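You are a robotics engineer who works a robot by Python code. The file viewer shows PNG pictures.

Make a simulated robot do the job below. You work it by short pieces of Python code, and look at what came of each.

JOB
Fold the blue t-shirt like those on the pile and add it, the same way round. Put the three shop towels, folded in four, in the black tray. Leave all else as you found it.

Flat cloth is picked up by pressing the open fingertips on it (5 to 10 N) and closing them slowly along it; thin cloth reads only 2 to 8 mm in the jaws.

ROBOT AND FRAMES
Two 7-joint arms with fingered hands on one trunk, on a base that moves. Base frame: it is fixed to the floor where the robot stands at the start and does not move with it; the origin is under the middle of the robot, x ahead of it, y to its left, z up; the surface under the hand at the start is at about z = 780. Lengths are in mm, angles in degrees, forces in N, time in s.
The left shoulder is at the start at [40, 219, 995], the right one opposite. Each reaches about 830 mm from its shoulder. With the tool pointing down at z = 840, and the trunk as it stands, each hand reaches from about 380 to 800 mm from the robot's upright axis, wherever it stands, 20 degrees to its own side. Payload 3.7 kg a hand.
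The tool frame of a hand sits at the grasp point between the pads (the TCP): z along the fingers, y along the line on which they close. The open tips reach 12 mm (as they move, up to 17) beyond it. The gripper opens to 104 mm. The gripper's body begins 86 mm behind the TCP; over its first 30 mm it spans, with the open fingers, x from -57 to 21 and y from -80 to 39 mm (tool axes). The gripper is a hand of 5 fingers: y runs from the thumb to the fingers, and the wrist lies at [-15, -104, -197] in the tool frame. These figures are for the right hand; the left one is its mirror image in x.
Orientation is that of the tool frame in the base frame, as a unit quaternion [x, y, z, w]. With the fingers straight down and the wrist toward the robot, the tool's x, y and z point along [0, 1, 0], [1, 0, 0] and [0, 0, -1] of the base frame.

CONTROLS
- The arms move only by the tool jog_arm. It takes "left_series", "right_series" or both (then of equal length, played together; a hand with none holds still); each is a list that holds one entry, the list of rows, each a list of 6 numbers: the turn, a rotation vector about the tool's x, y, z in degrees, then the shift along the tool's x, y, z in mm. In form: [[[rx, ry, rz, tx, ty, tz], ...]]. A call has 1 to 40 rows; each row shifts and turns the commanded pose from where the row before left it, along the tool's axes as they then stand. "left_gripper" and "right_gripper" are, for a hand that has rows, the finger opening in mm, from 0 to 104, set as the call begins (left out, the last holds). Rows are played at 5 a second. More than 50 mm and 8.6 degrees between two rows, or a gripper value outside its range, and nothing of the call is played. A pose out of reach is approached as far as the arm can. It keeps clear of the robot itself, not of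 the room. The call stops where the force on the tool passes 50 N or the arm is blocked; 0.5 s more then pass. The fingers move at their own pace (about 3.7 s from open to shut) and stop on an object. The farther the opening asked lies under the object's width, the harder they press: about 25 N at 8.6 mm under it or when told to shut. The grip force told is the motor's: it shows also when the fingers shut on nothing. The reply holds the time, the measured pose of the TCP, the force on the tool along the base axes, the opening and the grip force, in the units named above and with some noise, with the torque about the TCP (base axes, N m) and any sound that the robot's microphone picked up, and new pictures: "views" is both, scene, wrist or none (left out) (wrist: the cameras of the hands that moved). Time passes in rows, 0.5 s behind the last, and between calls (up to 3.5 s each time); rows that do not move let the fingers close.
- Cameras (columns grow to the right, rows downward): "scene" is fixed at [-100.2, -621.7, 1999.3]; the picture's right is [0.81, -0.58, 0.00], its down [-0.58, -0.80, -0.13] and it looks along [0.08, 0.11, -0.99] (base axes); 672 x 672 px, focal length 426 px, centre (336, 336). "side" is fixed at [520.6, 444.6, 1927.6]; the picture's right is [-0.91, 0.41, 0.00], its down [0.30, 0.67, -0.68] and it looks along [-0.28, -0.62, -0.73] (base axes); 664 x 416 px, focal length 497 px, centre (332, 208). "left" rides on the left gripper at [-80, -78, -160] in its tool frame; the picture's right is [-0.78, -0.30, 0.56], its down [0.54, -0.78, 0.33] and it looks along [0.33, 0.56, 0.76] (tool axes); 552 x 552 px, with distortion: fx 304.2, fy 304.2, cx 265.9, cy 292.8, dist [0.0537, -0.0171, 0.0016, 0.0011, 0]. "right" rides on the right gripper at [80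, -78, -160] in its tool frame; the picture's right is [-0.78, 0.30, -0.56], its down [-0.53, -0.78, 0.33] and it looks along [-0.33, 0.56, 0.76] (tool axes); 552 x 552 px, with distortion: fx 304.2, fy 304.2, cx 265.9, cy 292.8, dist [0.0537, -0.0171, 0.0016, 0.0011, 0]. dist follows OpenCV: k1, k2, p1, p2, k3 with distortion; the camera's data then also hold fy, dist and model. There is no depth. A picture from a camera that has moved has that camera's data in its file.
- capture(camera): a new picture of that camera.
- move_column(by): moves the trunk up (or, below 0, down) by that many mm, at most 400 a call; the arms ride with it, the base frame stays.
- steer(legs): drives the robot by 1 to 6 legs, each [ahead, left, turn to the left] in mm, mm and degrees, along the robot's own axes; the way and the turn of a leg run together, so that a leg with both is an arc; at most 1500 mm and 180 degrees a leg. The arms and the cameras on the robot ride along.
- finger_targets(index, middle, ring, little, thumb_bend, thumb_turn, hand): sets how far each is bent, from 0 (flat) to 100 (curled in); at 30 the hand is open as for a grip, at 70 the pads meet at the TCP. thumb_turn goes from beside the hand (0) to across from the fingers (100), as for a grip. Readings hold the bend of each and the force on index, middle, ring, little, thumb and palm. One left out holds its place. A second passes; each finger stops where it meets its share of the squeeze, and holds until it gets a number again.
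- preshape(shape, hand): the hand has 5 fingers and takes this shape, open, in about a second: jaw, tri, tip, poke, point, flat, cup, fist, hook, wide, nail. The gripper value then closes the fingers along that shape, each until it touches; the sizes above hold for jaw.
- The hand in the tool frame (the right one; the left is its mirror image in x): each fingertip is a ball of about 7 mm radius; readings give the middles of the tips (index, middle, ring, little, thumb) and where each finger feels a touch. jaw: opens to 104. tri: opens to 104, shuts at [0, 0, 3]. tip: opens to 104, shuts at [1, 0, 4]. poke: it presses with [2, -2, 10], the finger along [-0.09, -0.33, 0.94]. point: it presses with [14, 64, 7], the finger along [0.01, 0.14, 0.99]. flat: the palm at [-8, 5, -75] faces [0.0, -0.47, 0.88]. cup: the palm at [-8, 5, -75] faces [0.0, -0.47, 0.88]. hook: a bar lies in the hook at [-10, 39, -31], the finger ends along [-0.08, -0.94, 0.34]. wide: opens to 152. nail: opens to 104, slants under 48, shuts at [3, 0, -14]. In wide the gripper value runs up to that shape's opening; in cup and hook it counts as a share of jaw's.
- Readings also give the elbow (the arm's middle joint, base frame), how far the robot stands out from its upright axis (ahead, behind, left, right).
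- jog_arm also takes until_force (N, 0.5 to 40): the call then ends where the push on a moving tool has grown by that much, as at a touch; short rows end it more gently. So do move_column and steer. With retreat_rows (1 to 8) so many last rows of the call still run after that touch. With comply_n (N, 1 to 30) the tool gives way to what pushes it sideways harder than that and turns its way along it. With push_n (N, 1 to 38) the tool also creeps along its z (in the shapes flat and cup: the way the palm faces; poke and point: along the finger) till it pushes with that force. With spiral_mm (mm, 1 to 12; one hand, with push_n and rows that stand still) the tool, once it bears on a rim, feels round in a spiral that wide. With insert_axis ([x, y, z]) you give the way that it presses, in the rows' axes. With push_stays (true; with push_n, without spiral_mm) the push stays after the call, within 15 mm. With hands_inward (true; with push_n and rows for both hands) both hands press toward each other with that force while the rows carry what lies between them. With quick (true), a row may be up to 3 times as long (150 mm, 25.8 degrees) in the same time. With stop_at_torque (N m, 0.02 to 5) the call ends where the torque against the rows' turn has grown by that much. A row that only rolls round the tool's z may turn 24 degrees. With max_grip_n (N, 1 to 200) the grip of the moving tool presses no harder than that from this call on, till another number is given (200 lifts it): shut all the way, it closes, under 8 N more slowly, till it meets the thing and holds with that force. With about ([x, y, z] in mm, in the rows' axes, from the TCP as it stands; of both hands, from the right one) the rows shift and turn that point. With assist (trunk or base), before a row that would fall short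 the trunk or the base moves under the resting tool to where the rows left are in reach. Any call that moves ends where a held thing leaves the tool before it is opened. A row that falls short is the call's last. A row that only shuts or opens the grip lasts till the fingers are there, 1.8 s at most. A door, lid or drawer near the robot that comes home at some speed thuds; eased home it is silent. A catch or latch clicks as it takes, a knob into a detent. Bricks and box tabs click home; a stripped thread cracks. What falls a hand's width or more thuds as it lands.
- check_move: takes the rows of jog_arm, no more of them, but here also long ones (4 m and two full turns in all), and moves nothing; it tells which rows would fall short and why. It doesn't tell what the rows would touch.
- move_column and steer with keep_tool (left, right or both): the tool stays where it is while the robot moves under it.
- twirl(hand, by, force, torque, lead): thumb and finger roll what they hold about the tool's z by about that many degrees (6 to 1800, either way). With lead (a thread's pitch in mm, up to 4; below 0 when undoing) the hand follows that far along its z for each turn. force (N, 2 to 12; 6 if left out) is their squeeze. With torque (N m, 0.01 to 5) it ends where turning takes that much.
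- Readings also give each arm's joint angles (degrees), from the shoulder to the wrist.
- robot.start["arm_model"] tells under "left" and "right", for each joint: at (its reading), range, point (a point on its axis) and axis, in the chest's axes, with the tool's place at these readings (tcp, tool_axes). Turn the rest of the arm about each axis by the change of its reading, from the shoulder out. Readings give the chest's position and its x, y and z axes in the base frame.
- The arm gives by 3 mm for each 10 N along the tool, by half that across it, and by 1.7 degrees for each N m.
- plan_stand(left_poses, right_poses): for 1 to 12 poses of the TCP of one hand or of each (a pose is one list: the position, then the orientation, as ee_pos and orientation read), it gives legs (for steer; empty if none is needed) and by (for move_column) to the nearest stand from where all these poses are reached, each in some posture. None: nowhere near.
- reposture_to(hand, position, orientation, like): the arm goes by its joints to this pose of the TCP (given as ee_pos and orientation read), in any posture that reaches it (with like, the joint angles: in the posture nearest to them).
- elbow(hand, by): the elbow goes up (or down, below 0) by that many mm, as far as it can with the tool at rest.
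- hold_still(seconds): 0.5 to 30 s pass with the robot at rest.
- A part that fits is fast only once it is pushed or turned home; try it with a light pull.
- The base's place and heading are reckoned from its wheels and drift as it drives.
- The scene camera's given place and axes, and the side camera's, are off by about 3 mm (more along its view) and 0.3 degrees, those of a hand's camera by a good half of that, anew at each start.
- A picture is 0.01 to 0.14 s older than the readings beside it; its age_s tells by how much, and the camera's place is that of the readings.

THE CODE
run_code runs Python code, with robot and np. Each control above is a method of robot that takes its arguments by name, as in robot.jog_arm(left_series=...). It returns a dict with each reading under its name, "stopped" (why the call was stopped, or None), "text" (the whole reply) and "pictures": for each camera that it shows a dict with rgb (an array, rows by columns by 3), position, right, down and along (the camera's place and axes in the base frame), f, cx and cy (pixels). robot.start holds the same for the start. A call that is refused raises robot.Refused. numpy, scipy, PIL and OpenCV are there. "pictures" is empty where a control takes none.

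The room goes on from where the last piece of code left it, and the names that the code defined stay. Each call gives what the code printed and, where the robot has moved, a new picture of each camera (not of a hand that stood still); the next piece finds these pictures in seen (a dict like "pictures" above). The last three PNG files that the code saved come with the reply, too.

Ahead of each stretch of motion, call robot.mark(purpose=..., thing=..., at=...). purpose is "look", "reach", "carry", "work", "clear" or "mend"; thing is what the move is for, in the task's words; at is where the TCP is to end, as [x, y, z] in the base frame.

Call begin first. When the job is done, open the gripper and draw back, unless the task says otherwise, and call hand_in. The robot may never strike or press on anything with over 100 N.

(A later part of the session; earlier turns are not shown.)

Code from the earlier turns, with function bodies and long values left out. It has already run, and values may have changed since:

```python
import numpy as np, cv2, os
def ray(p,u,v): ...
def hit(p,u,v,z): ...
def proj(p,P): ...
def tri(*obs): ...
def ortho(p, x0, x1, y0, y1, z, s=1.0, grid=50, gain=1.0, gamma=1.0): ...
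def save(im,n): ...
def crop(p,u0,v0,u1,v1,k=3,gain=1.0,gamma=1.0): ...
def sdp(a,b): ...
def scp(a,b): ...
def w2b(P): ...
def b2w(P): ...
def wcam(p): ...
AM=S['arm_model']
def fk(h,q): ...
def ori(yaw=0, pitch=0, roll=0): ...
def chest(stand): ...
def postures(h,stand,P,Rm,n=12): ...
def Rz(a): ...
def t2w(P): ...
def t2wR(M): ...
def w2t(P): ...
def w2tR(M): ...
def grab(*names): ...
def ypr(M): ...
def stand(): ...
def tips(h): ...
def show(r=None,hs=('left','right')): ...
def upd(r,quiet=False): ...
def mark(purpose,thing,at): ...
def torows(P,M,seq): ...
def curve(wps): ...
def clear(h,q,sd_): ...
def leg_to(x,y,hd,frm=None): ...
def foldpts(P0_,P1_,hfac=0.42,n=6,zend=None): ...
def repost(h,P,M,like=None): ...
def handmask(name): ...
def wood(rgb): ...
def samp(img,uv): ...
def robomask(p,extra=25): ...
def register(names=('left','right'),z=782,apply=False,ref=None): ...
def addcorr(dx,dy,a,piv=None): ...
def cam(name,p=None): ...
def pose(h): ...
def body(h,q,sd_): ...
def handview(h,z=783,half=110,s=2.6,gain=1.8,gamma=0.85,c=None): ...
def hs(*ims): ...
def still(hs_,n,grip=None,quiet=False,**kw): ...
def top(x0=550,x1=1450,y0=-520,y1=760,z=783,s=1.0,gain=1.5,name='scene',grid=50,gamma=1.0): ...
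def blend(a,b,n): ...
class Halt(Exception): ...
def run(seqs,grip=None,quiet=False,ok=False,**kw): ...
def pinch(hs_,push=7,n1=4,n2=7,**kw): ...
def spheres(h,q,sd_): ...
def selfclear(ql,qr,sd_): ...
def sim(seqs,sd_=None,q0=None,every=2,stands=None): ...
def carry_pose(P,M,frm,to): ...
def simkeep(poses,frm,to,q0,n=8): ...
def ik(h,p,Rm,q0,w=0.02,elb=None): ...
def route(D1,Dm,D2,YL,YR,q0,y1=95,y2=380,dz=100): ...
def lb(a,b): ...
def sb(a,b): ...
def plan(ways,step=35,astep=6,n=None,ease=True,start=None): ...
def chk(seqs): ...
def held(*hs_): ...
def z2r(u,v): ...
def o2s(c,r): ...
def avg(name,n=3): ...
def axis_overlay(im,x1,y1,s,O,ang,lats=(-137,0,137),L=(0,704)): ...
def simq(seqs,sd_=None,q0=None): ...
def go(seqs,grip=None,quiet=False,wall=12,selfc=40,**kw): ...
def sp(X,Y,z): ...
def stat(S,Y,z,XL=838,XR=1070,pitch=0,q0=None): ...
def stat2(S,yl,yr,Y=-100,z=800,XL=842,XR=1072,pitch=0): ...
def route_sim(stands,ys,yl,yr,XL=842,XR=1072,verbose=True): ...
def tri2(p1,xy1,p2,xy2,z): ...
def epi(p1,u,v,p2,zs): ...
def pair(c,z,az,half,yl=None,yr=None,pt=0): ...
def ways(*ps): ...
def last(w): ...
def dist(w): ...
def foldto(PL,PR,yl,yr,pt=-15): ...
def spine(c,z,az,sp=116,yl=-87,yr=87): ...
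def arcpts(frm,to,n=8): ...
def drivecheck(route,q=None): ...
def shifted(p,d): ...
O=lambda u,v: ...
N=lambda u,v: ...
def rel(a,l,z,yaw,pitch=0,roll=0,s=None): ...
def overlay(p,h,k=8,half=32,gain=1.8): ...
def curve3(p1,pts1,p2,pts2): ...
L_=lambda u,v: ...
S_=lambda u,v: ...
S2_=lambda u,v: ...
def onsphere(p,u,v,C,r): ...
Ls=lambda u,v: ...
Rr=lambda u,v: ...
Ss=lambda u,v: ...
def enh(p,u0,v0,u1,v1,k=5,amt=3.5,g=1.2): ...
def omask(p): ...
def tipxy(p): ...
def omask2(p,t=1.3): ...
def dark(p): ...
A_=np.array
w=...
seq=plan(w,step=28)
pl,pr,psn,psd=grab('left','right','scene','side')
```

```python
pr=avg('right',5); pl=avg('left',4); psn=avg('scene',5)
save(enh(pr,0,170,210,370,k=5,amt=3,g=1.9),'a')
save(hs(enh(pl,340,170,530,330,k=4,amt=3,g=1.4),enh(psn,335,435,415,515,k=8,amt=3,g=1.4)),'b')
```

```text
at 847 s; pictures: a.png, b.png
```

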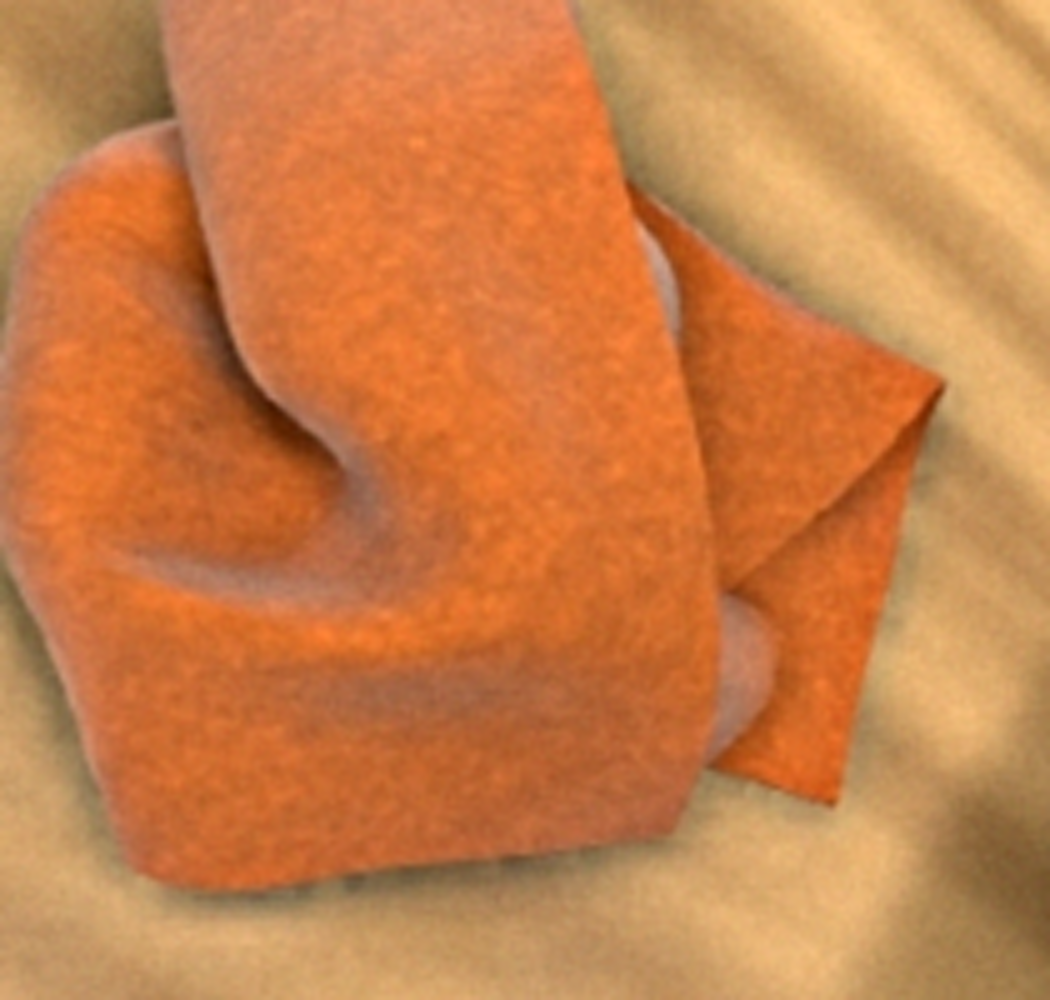

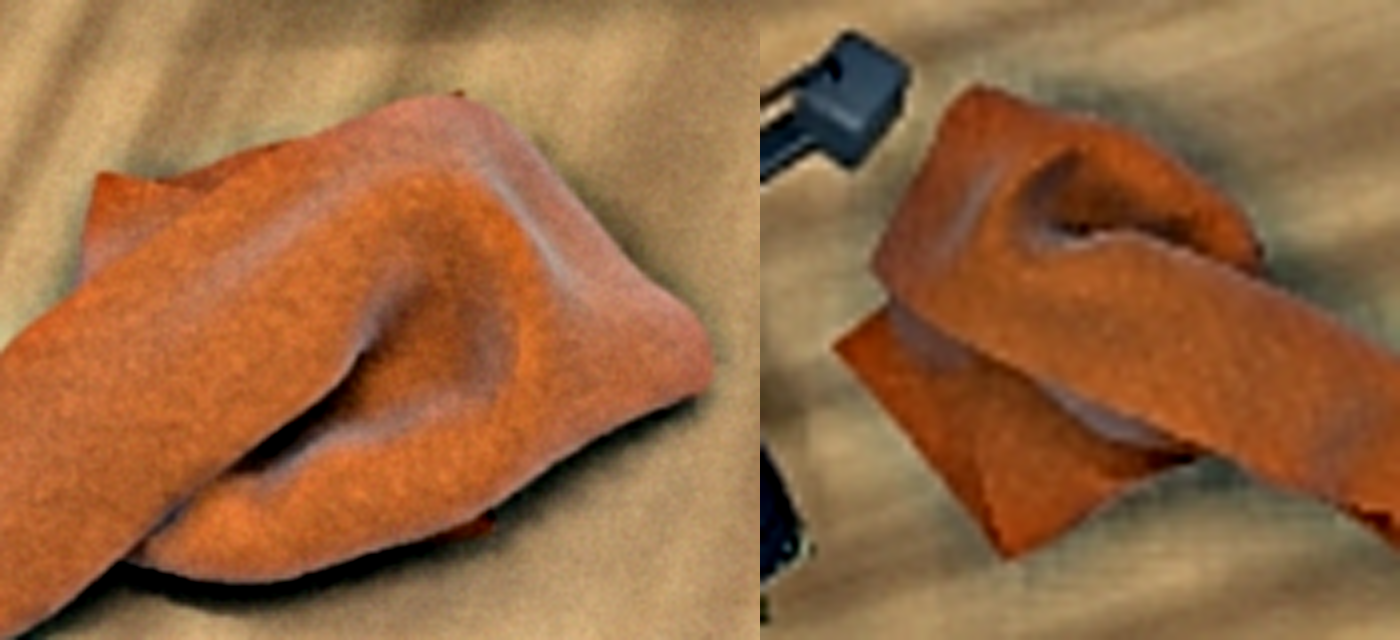

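```python
R=lambda x,y:(x/5,170+y/5)
S=lambda x,y:(335+(x-760)/8,435+y/8)
L=lambda x,y:(340+x/4,170+y/4)
print('B',tri((pr,*R(675,832)),(psn,*S(875,268))))
print('C',tri((pr,*R(837,803)),(psn,*S(833,347)),(pl,*L(460,92))))
print('fold pt',tri((pr,*R(945,383)),(psn,*S(1007,560)),(pl,*L(100,172))))
print('near lobe',tri((pr,*R(150,880)),(psn,*S(975,88)),(pl,*L(712,370))))
# A-B edge: right wrist vs left wrist silhouette
e1=[R(*q) for q in [(675,832),(700,770),(718,690),(720,600),(705,480),(675,340),(630,190),(575,10)]]
e2=[L(*q) for q in [(520,135),(490,108),(450,94),(400,100),(330,128),(270,150),(200,200),(130,250),(70,295),(0,350)]]
print(curve3(pr,e1,pl,e2))
for z in (783,790,800,810): print(z,np.round(hit(pr,*R(675,832),z)),np.round(hit(pr,*R(775,670),z)),np.round(hit(pr,*R(710,765),z)),np.round(hit(psn,*S(935,370),z)))
```

```text
B (array([830.8,  68.2, 800. ]), [0.0, 0.0])
C (array([855.1,  47.8, 787.6]), [1.6, 2.2, 0.8])
fold pt (array([936.1,  83.5, 798.9]), [1.9, 2.4, 0.9])
near lobe (array([786.2, 119.1, 790.1]), [0.6, 0.8, 0.2])
[(array([833.5,  68.1, 797.8]), 3.8), (array([837.4,  71.9, 811.6]), 0.0), (array([843.5,  78.1, 827.4]), 0.0), (array([852. ,  86.7, 835. ]), 0.0), (array([862.9,  99.9, 841.6]), 0.0), (array([877.1, 117.1, 844.1]), 0.0), (array([893.3, 137.8, 843.5]), 0.0), (array([913.4, 163.8, 841.9]), 0.8)]
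783 [836.  68. 783.] [871.  73. 783.] [849.  71. 783.] [872.  77. 783.]
790 [834.  68. 790.] [868.  73. 790.] [847.  71. 790.] [871.  77. 790.]
800 [831.  68. 800.] [864.  73. 800.] [843.  71. 800.] [869.  77. 800.]
810 [828.  69. 810.] [859.  73. 810.] [840.  71. 810.] [867.  77. 810.]
at 847 s; pictures: none, as the robot has not moved
```

```python
def uv2(u_,v_): return A_([831+u_*0.682-v_*0.731, 68+u_*0.731+v_*0.682])
for yaw in (-100,-110,-120):
    d=A_([np.cos(np.radians(yaw)),np.sin(np.radians(yaw))])
    T=uv2(19,22)+30*d
    w={'left':[(A_([845,190,925.]),ori(-75,0,0)),(A_([*T,885.]),ori(yaw,0,0))],
       'right':[(A_([830,-70,915.]),ori(12,0,0)),(A_([820,-135,915.]),ori(15,0,0))]}
    seq=plan(w,step=28); print(yaw,T); sim(seq)
for h in ('left',):
    print([ (j.get('range')) for j in robot.start['arm_model'][h]['joints']] if 'joints' in robot.start['arm_model'][h] else robot.start['arm_model'][h].keys())
```

```text
Traceback (most recent call last):
  File "code276", line 5, in <module>
    w={'left':[(A_([845,190,925.]),ori(-75,0,0)),(A_([*T,885.]),ori(yaw,0,0))],
                                   ~~~^^^^^^^^^
  File "code6", line 14, in ori
    return R.from_euler('z',yaw,degrees=True).as_matrix()@R.from_euler('x',roll,degrees=True).as_matrix()@R.from_euler('y',-pitch,degrees=True).as_matrix()@B
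           ^^^^^^^^^^^^
AttributeError: 'function' object has no attribute 'from_euler'
at 847 s; pictures: none, as the robot has not moved
```

```python
from scipy.spatial.transform import Rotation as R
import types,dis,builtins
def gl(code):
    s=set(i.argval for i in dis.get_instructions(code) if i.opname=='LOAD_GLOBAL')
    for c in code.co_consts:
        if isinstance(c,types.CodeType): s|=gl(c)
    return s
use={}
for n,f in list(globals().items()):
    if isinstance(f,types.FunctionType) and f.__globals__ is globals():
        for g in gl(f.__code__):
            if not hasattr(builtins,g): use.setdefault(g,[]).append(n)
print({g:(type(globals().get(g)).__name__,v[:4]) for g,v in use.items() if not (isinstance(globals().get(g),(types.FunctionType,types.ModuleType)) and len(g)>1)})
```

```text
{'RW': ('ndarray', ['w2b', 'b2w', 't2wR', 'w2tR']), 'R': ('type', ['fk', 'ori', 'ik', 'chest']), 'AM': ('dict', ['fk', 'ik', 'postures']), 'CORR': ('ndarray', ['t2w', 't2wR', 'w2t', 'w2tR']), 'PIC': ('dict', ['cam', 'grab', 'upd']), 'OFF': ('dict', ['cam', 'pose', 'body', 'sim']), 'robot': ('Robot', ['grab', 'mark', 'chk', 'run']), 'st': ('dict', ['pose', 'stand', 'tips', 'show']), 'TH': ('float', ['stand']), 'KNOWN': ('set', ['upd']), 'B2': ('tuple', ['sim', 'route']), 'Halt': ('type', ['chk', 'run', 'pinch', 'go']), 'PchipInterpolator': ('type', ['_plan']), 'Slerp': ('type', ['_plan']), 'ps': ('list', ['o2s', 'sp', 'Ss']), 'pr': ('dict', ['Rr', 'N']), 'p0': ('dict', ['O']), 'pl': ('dict', ['Ls']), 'A_': ('builtin_function_or_method', ['uv2'])}
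at 847 s; pictures: none, as the robot has not moved
```

```python
print(np.round(ori(0,0,0),2)); show()
for yaw in (-100,-110,-120):
    d=A_([np.cos(np.radians(yaw)),np.sin(np.radians(yaw))])
    T=uv2(19,22)+30*d
    w={'left':[(A_([845,190,925.]),ori(-75,0,0)),(A_([*T,885.]),ori(yaw,0,0)),(A_([*T,800.]),ori(yaw,0,0))],
       'right':[(A_([830,-70,915.]),ori(12,0,0)),(A_([820,-135,915.]),ori(15,0,0)),(A_([820,-135,915.]),ori(15,0,0))]}
    seq=plan(w,step=28); print(yaw,T); sim(seq)
print(AM['left'].keys() if isinstance(AM['left'],dict) else type(AM['left']))
try: print([j['range'] for j in AM['left']['joints']])
except Exception as e: print(e)
```

```text
[[ 0.  1.  0.]
 [ 1.  0.  0.]
 [ 0.  0. -1.]]
t 847.1 stand [ 304.6   36.2   10.5 1201.7] out [670.0, 320.0, 480.0, 460.0] 
left [865.3 274.3 935.8] ypr [-39.8   5.   -0. ] F [0.1 0.1 0.1] w 40.7 g 0.2 ff [0.0, 0.0, 0.1, 0.0, 0.1, 0.0] elb [ 516.  486. 1140.] q [75, 39, -81, 80, 88, -47, -14]
right [835.8   8.3 904.5] ypr [8.1 0.1 0. ] F [-0.5 -0.1 -0.8] w 39.2 g 0.1 ff [0.0, 0.0, 0.1, 0.0, 0.0, 0.0] elb [ 637. -294. 1056.] q [56, 35, -65, 108, 30, -85, 65]
-100 [822.66655467  67.34876741]
sim left 17 rows (74, 'palm-table', 16) ikerr 0.1 q [68, -4, -87, 31, 113, -67, -87] elb [ 598.  272. 1084.]
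sim right 17 rows (-8, 'elb-Rwall', 12) ikerr 0.0 q [50, 63, -60, 117, 45, -66, 50] elb [ 559. -418. 1109.]
   self (117, 'Llf-Rif', 12)
-110 [817.6153957   68.70222138]
sim left 19 rows (74, 'palm-table', 18) ikerr 0.3 q [69, -12, -87, 15, 115, -77, -102] elb [ 600.  228. 1092.]
sim right 19 rows (-8, 'elb-Rwall', 14) ikerr 0.0 q [50, 63, -60, 117, 45, -66, 50] elb [ 559. -418. 1109.]
   self (112, 'Llf-Rif', 14)
-120 [812.876       70.91223789]
sim left 20 rows (76, 'palm-table', 19) ikerr 8.3 q [69, -16, -88, 8, 115, -83, -113] elb [ 598.  205. 1097.]
sim right 20 rows (-8, 'elb-Rwall', 16) ikerr 0.0 q [50, 63, -60, 117, 45, -66, 50] elb [ 559. -418. 1109.]
   self (111, 'Llf-Rif', 14)
dict_keys(['at', 'range', 'point', 'axis', 'slides', 'tcp', 'tool_axes'])
'joints'
at 847 s; pictures: none, as the robot has not moved
```

```python
print(np.array(AM['left']['range']).tolist())
yaw=-105; d=A_([np.cos(np.radians(yaw)),np.sin(np.radians(yaw))]); T=uv2(19,22)+30*d
w={'left':[(A_([845,190,925.]),ori(-75,0,0)),(A_([*T,880.]),ori(yaw,0,0)),(A_([*T,800.]),ori(yaw,0,0))],
   'right':[(A_([860,-60,915.]),ori(10,0,0)),(A_([885,-115,915.]),ori(12,0,0)),(A_([885,-115,915.]),ori(12,0,0))]}
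seq=plan(w,step=28); print(yaw,T); sim(seq); chk(seq)
```

```text
[[-66.0, 170.0], [-23.0, 147.0], [-147.0, 147.0], [2.0, 144.0], [-164.0, 164.0], [-115.0, 115.0], [-172.0, 172.0]]
-105 [820.11142865  67.91522521]
sim left 17 rows (74, 'palm-table', 16) ikerr 0.1 q [68, -7, -87, 25, 114, -72, -94] elb [ 600.  255. 1087.]
sim right 17 rows (32, 'elb-Rwall', 12) ikerr 0.0 q [55, 52, -60, 102, 44, -68, 46] elb [ 599. -375. 1092.]
   self (94, 'Lpalm-Rcam', 12)
at 847 s; pictures: scene, side
```

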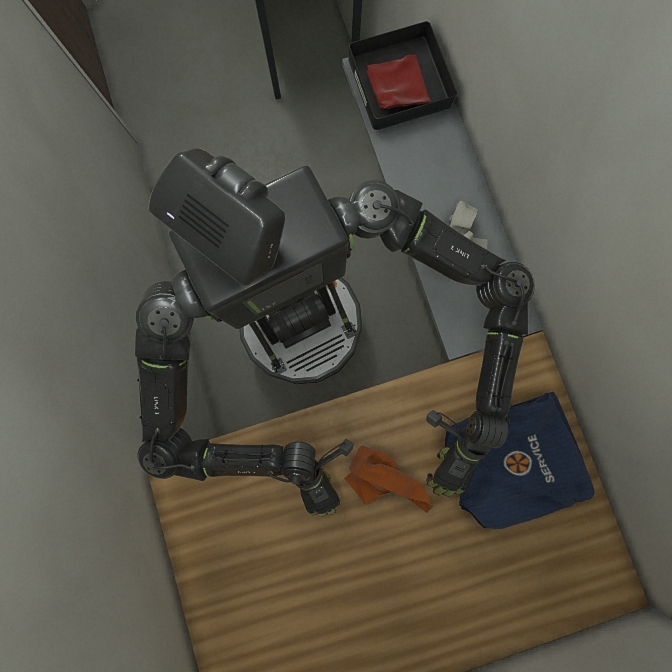

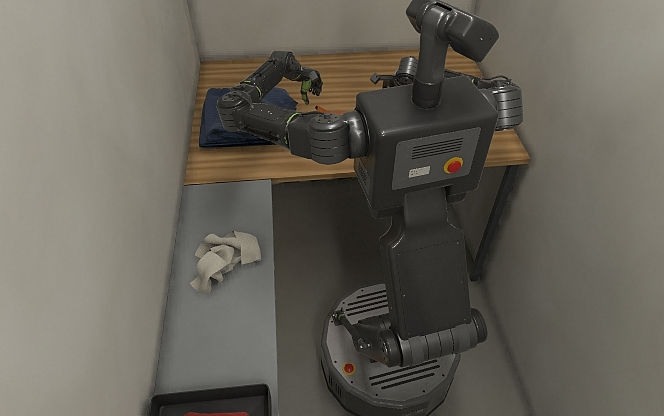

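```python
mark('reach','orange shop towel',[*T,800])
w={'left':[(A_([845,190,925.]),ori(-75,0,0)),(A_([*T,880.]),ori(yaw,0,0)),(A_([*T,858.]),ori(yaw,0,0))],
   'right':[(A_([860,-60,915.]),ori(10,0,0)),(A_([885,-112,915.]),ori(12,0,0)),(A_([886,-115,915.]),ori(12,0,0))]}
seq=plan(w,step=28); r=go(seq,grip={'left':46})
pl,pr,psn=grab('left','right','scene')
print(np.round(tips('left')))
save(crop(pl,130,230,430,530,k=3,gain=1.5),'a')
print(tri((pr,*proj(pr,A_([830.8,68.2,800]))),(pl,*proj(pl,A_([830.8,68.2,800])))), proj(pl,A_([830.8,68.2,800])), proj(pl,A_([855,48,786.])))
```

```text
sim left 15 rows (132, 'palm-table', 14) ikerr 0.0 q [73, -1, -85, 40, 112, -73, -83] elb [ 606.  292. 1110.]
sim right 15 rows (32, 'elb-Rwall', 14) ikerr 0.0 q [55, 52, -60, 102, 45, -68, 46] elb [ 600. -375. 1092.]
   self (89, 'Lpalm-Rcam', 12)
t 851.3 stand [ 304.6   36.2   10.5 1203. ] out [630.0, 310.0, 280.0, 540.0] 
left [819.6  68.2 857.2] ypr [-105.2   -0.2    0.3] F [ 0.3 -0.1  0.3] w 45.5 g 0.1 ff [0.0, 0.0, 0.0, 0.0, 0.0, 0.0] elb [ 601.  298. 1101.] q [70, 1, -79, 43, 105, -74, -82]
right [ 886.5 -114.7  914.6] ypr [11.9 -0.4  0.2] F [-0.7 -0.3 -0.4] w 39.2 g 0.1 ff [0.0, 0.1, 0.1, 0.0, 0.1, 0.0] elb [ 600. -375. 1092.] q [55, 52, -60, 103, 44, -69, 46]
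[[806.  41. 853.]
 [823.  35. 853.]
 [838.  32. 858.]
 [853.  25. 869.]
 [828.  97. 854.]]
(array([830.8,  68.2, 800. ]), [0.0, 0.0]) [302.86849122 372.81456389] [277.94980793 375.64285352]
at 851 s; pictures: scene, right, left, side, a.png
```

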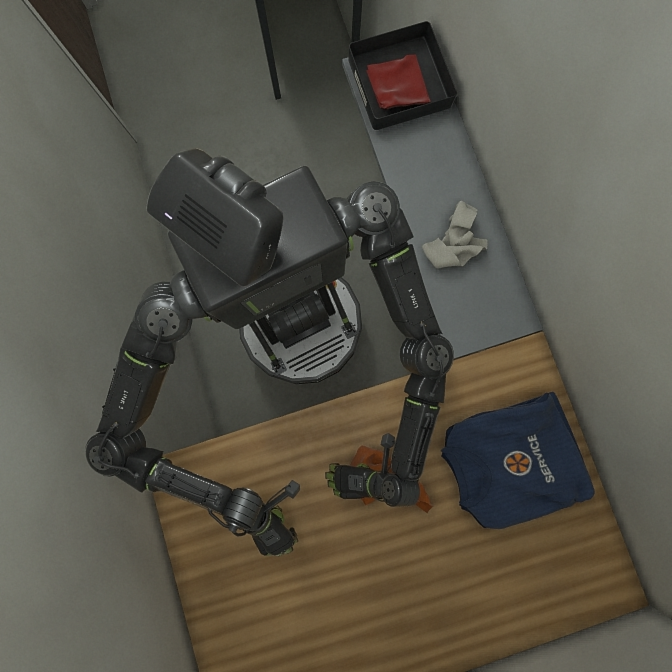

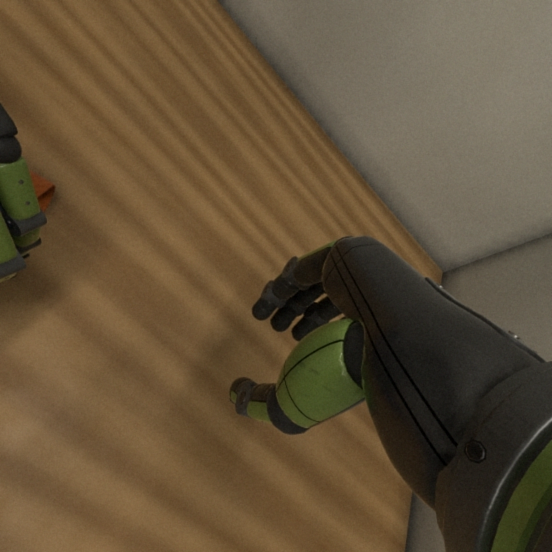

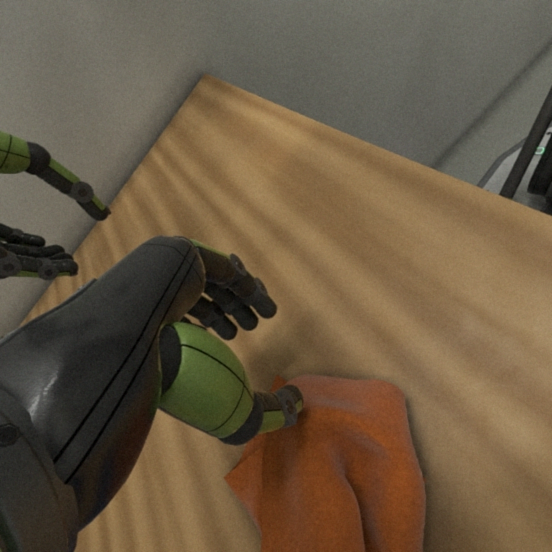

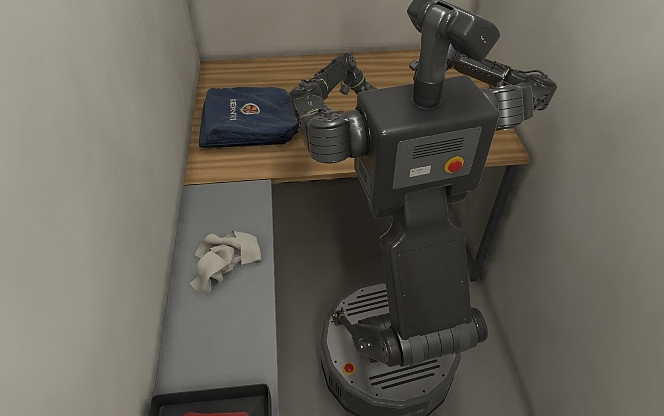

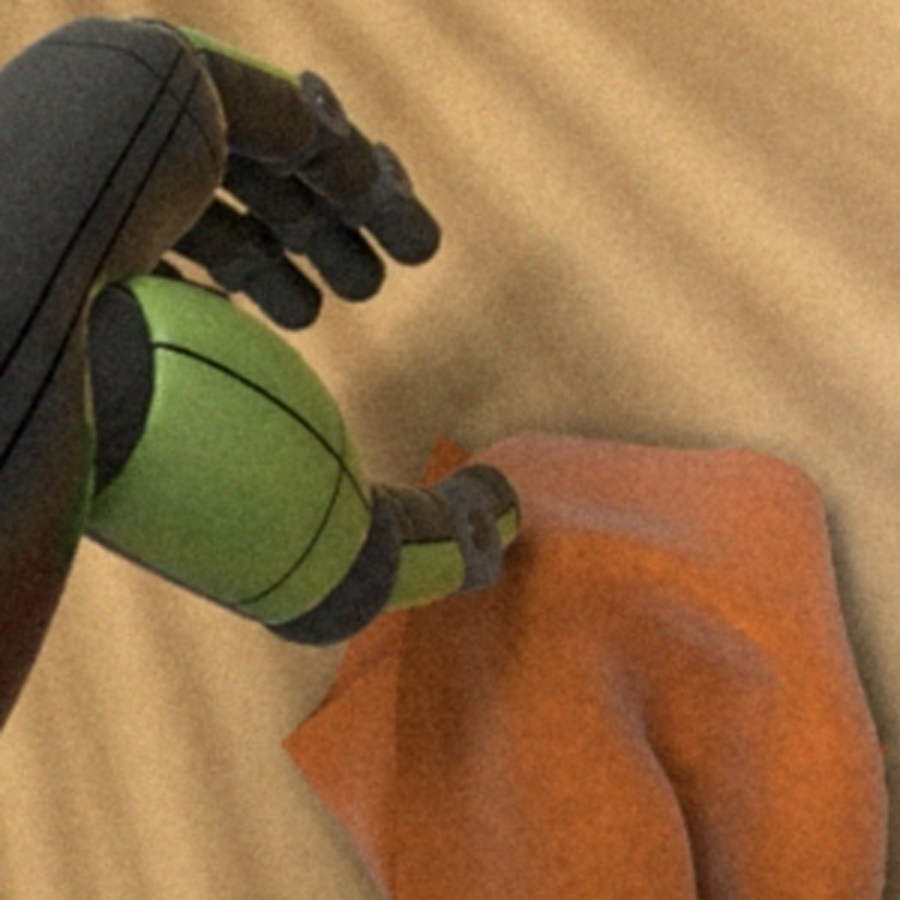

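```python
seq=plan({'left':[(A_([T[0]-1,T[1]-1,815.]),ori(yaw,0,0)),(A_([T[0]-4,T[1]-5,803.]),ori(yaw,0,0))]},step=10); r=go(seq)
pl,pr,psn=grab('left','right','scene')
print(np.round(tips('left')))
save(hs(enh(pl,200,270,420,490,k=4,amt=2.5,g=1.5),handview('left',z=786,half=80,s=5.5)),'a')
```

```text
sim left 8 rows (77, 'palm-table', 7) ikerr 0.1 q [69, -6, -89, 29, 115, -70, -92] elb [ 600.  262. 1089.]
   self (110, 'Lpalm-Rcam', 0)
t 853.1 stand [ 304.6   36.2   10.5 1203. ] out [620.0, 310.0, 280.0, 540.0] 
left [816.3  63.1 803.2] ypr [-1.052e+02 -2.000e-01  1.000e-01] F [ 0.4 -0.1  0.3] w 45.5 g 0.2 ff [0.0, 0.1, 0.0, 0.1, 0.0, 0.1] elb [ 595.  269. 1078.] q [66, -4, -78, 33, 104, -72, -89]
right [ 886.5 -114.8  914.6] ypr [11.9 -0.4  0.2] F [-0.6 -0.3 -0.6] w 39.2 g 0.1 ff [0.0, 0.1, 0.0, 0.0, 0.1, 0.1] elb [ 600. -375. 1092.] q [55, 52, -60, 103, 44, -69, 46]
[[802.  36. 799.]
 [819.  30. 799.]
 [835.  27. 804.]
 [850.  20. 815.]
 [824.  92. 800.]]
at 853 s; pictures: scene, left, side, a.png
```

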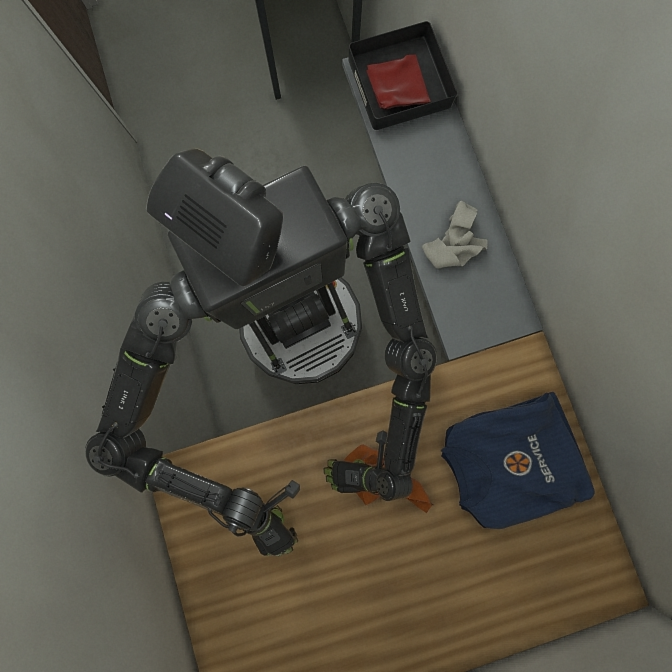

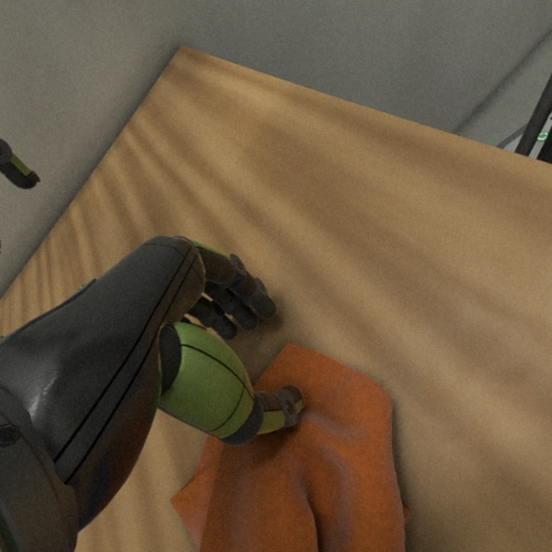

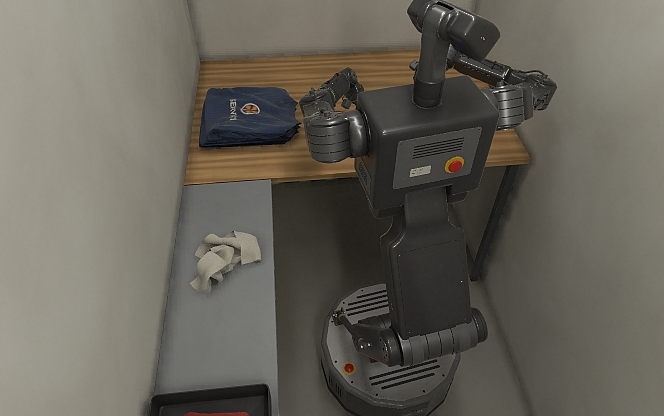

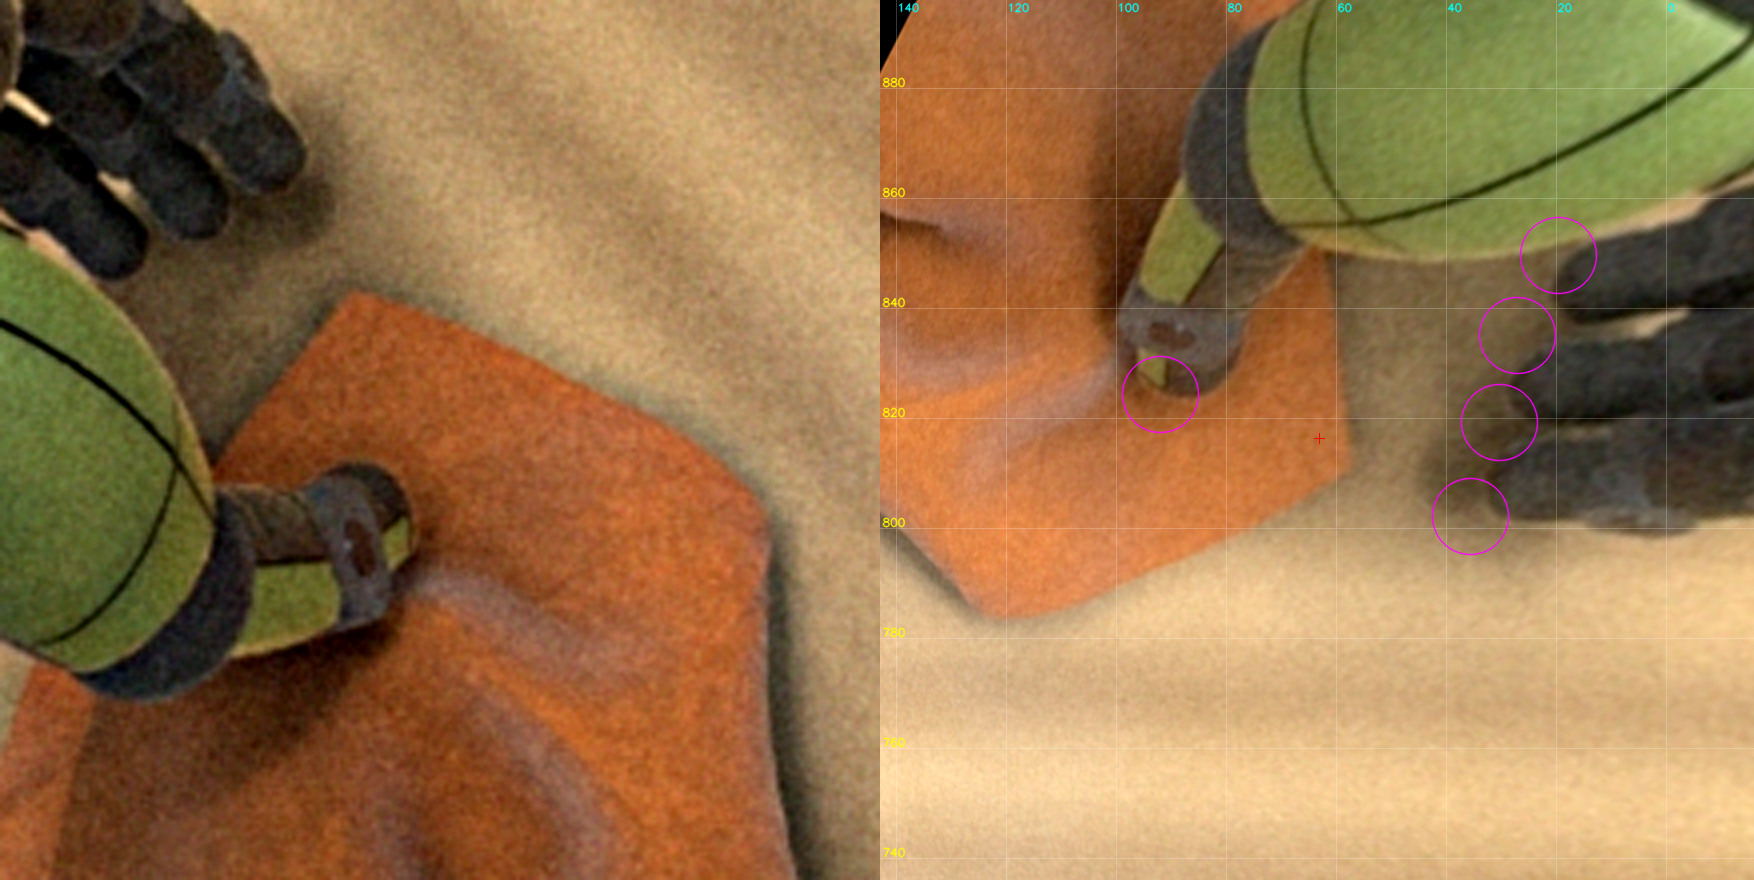

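```python
seq=plan({'left':[(A_([809,58,798.]),ori(yaw,0,0))]},step=6); r=go(seq,quiet=True)
pinch(['left'],7,n1=3,n2=9)
show()
mark('work','orange shop towel',[790,130,880])
P0=pose('left')[0]
seq=plan({'left':[(A_([P0[0],P0[1]+3,835.]),ori(yaw,0,0))]},step=10); r=go(seq)
held('left')
pl,pr,psn=grab('left','right','scene')
save(enh(pl,180,270,440,530,k=4,amt=2.5,g=1.5),'a')
```

```text
t 859.4 stand [ 304.6   36.3   10.5 1202.3] out [620.0, 320.0, 280.0, 540.0] 
left [809.7  57.6 790.1] ypr [-1.047e+02  2.000e-01 -1.000e-01] F [-0.8  2.1  7.4] w 0.0 g 24.7 ff [0.0, 0.0, 0.0, 0.0, 0.1, 0.0] elb [ 593.  266. 1073.] q [65, -5, -81, 32, 106, -70, -89]
right [ 886.2 -114.6  914.8] ypr [11.9 -0.4  0.2] F [-0.9 -0.4 -0.8] w 39.2 g 0.1 ff [0.0, 0.0, 0.0, 0.0, 0.0, 0.1] elb [ 601. -375. 1091.] q [55, 52, -60, 102, 44, -69, 46]
t 859.4 stand [ 304.6   36.3   10.5 1202.3] out [620.0, 320.0, 280.0, 540.0] 
left [809.7  57.6 790.1] ypr [-1.047e+02  2.000e-01 -1.000e-01] F [-0.8  2.1  7.4] w 0.0 g 24.7 ff [0.0, 0.0, 0.0, 0.0, 0.1, 0.0] elb [ 593.  266. 1073.] q [65, -5, -81, 32, 106, -70, -89]
right [ 886.2 -114.6  914.8] ypr [11.9 -0.4  0.2] F [-0.9 -0.4 -0.8] w 39.2 g 0.1 ff [0.0, 0.0, 0.0, 0.0, 0.0, 0.1] elb [ 601. -375. 1091.] q [55, 52, -60, 102, 44, -69, 46]
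sim left 7 rows (67, 'palm-table', 0) ikerr 0.1 q [71, -1, -88, 41, 114, -69, -84] elb [ 603.  292. 1101.]
   self (116, 'Lpalm-Rcam', 6)
t 861.1 stand [ 304.6   36.2   10.5 1202.3] out [620.0, 310.0, 270.0, 540.0] 
left [809.5  60.9 831.9] ypr [-1.052e+02  1.000e-01 -1.000e-01] F [-0.1 -0.3  0. ] w 0.0 g 25.3 ff [0.0, 0.0, 0.0, 0.0, 0.0, 0.1] elb [ 597.  294. 1087.] q [68, 0, -80, 43, 105, -72, -82]
right [ 886.5 -114.7  914.7] ypr [11.9 -0.4  0.2] F [-0.5 -0.5 -0.7] w 39.2 g 0.1 ff [0.0, 0.0, 0.0, 0.0, 0.0, 0.0] elb [ 600. -376. 1091.] q [55, 52, -60, 103, 44, -69, 46]
at 862 s; pictures: scene, left, side, a.png
```

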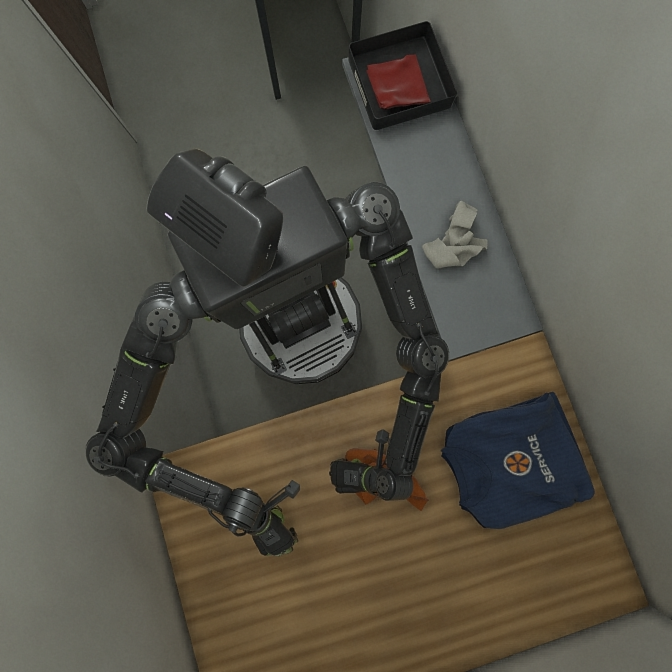

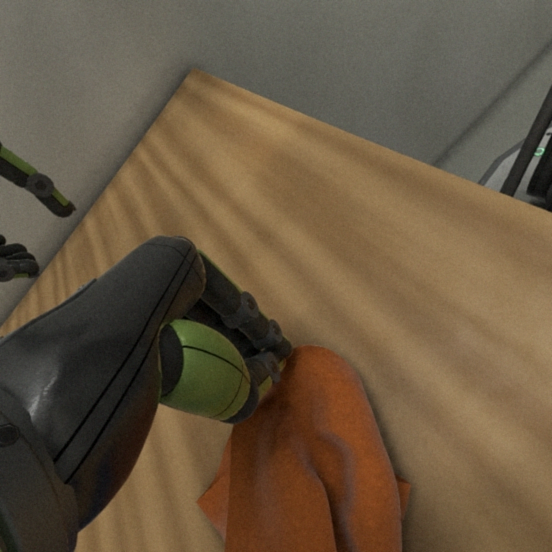

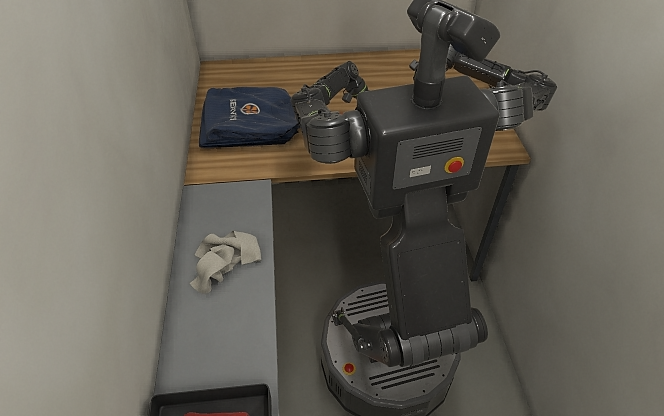

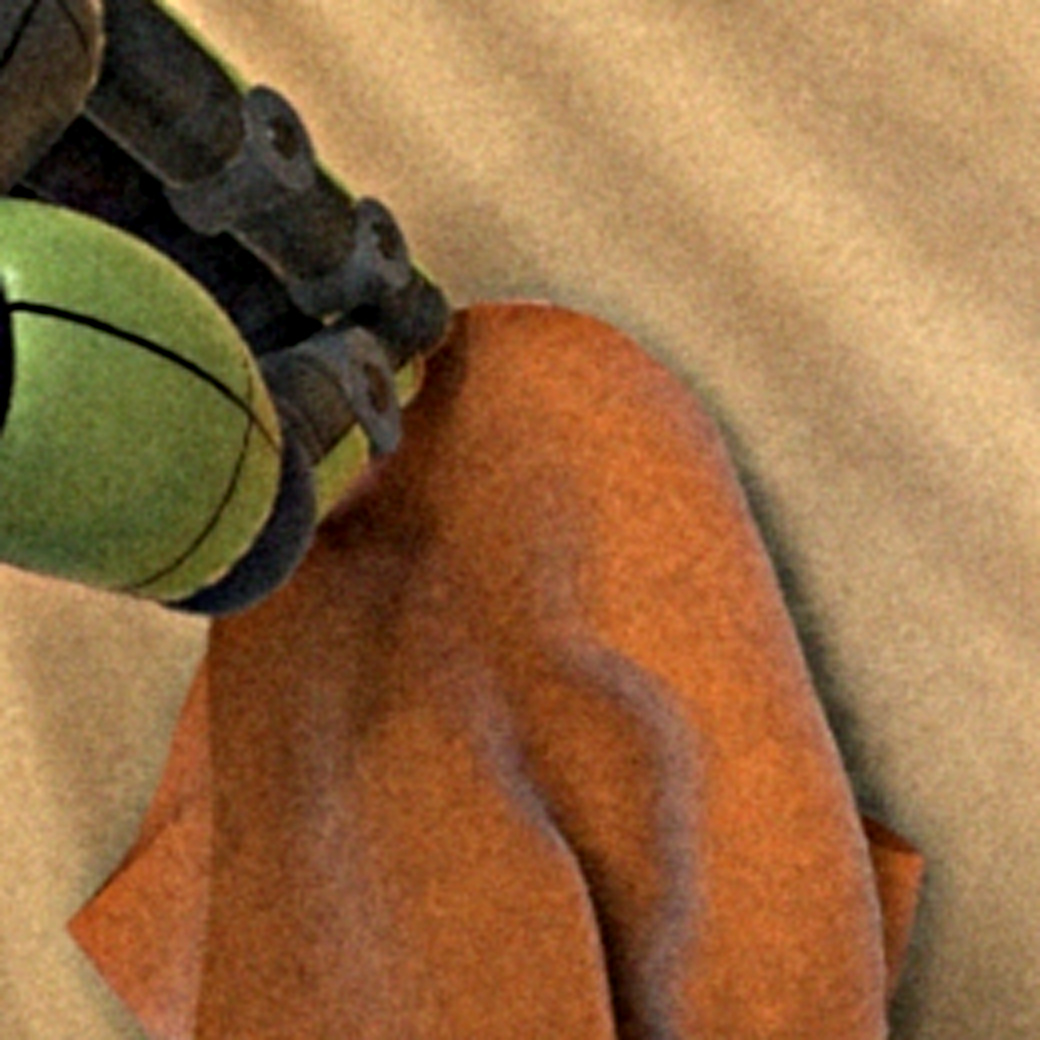

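```python
w={'left':[(A_([805,110,915.]),ori(-88,0,0)),(A_([775,200,940.]),ori(-62,0,0)),(A_([745,275,925.]),ori(-42,0,0))]}
seq=plan(w,step=22); r=go(seq); held('left')
pl,pr,psn=grab('left','right','scene')
save(hs(ortho(pl,680,1040,-20,320,790,s=2.2,gain=1.5),ortho(psn,680,1040,-20,320,790,s=2.2,gain=1.5)),'a')
```

```text
sim left 16 rows (116, 'palm-table', 0) ikerr 0.0 q [76, 54, -88, 107, 79, -47, 1] elb [ 453.  537. 1155.]
   self (101, 'Lpalm-Rcam', 2)
  > stopped in row 2 (left hand): the held thing left the tool; the commanded pose is now the measured one
t 864.1 stand [ 304.6   36.2   10.5 1202.3] out [620.0, 310.0, 280.0, 540.0] STOPPED: stopped in row 2 (left hand): the held thing left the tool; the commanded pose is now the measured one
left [808.3  64.3 843. ] ypr [-1.037e+02  1.000e-01 -2.000e-01] F [ 0.4 -0.4  0.2] w 0.0 g 7.3 ff [0.0, 0.1, 0.1, 0.0, 0.0, 0.0] elb [ 597.  306. 1090.] q [68, 2, -80, 47, 104, -72, -78]
right [ 886.4 -114.4  914.8] ypr [11.9 -0.4  0.2] F [-0.9 -0.4 -0.5] w 39.2 g 0.1 ff [0.1, 0.0, 0.1, 0.1, 0.0, 0.0] elb [ 600. -376. 1091.] q [55, 52, -60, 103, 44, -69, 46]
Traceback (most recent call last):
  File "code283", line 2, in <module>
    seq=plan(w,step=22); r=go(seq); held('left')
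                           ~~^^^^^
  File "code121", line 12, in go
    chk(seqs); return run(seqs,grip=grip,quiet=quiet,**kw)
                      ~~~^^^^^^^^^^^^^^^^^^^^^^^^^^^^^^^^^
  File "code28", line 9, in run
    raise Halt(str(r['stopped']))
Halt: stopped in row 2 (left hand): the held thing left the tool; the commanded pose is now the measured one
at 864 s; pictures: scene, left, side
```

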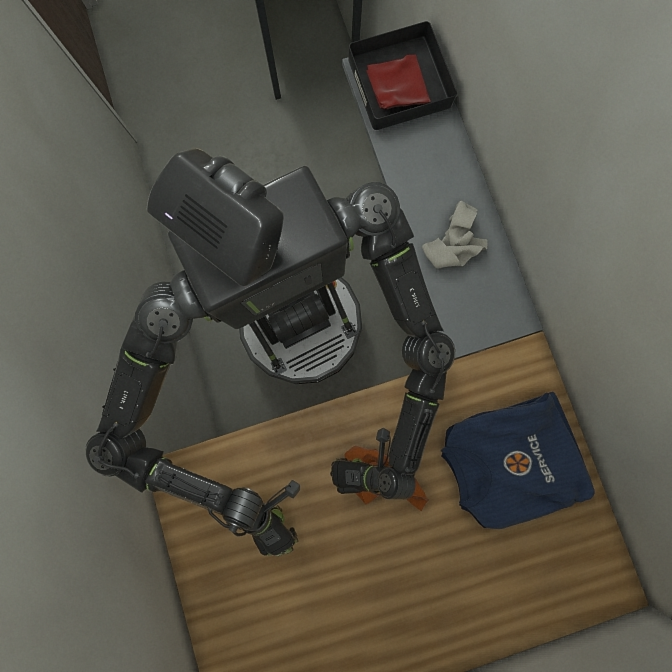

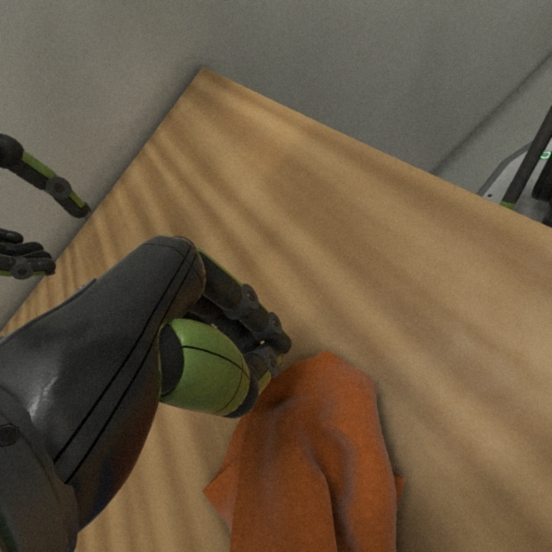

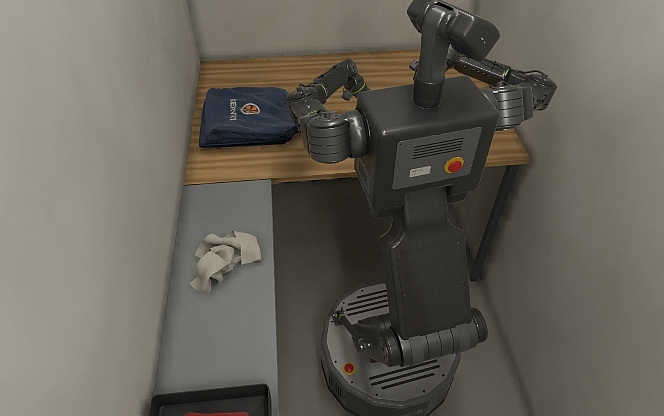

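```python
mark('mend','orange shop towel',[805,70,795])
still(['left'],7,grip={'left':50},quiet=True)
pl=avg('left',3); psn=avg('scene',3)
print(np.round(tips('left')))
save(hs(enh(pl,200,290,420,510,k=4,amt=2.5,g=1.5),handview('left',z=786,half=80,s=5.5)),'a')
```

```text
[[794.  34. 840.]
 [811.  30. 838.]
 [828.  25. 843.]
 [842.  21. 855.]
 [816.  96. 839.]]
at 866 s; pictures: scene, left, side, a.png
```

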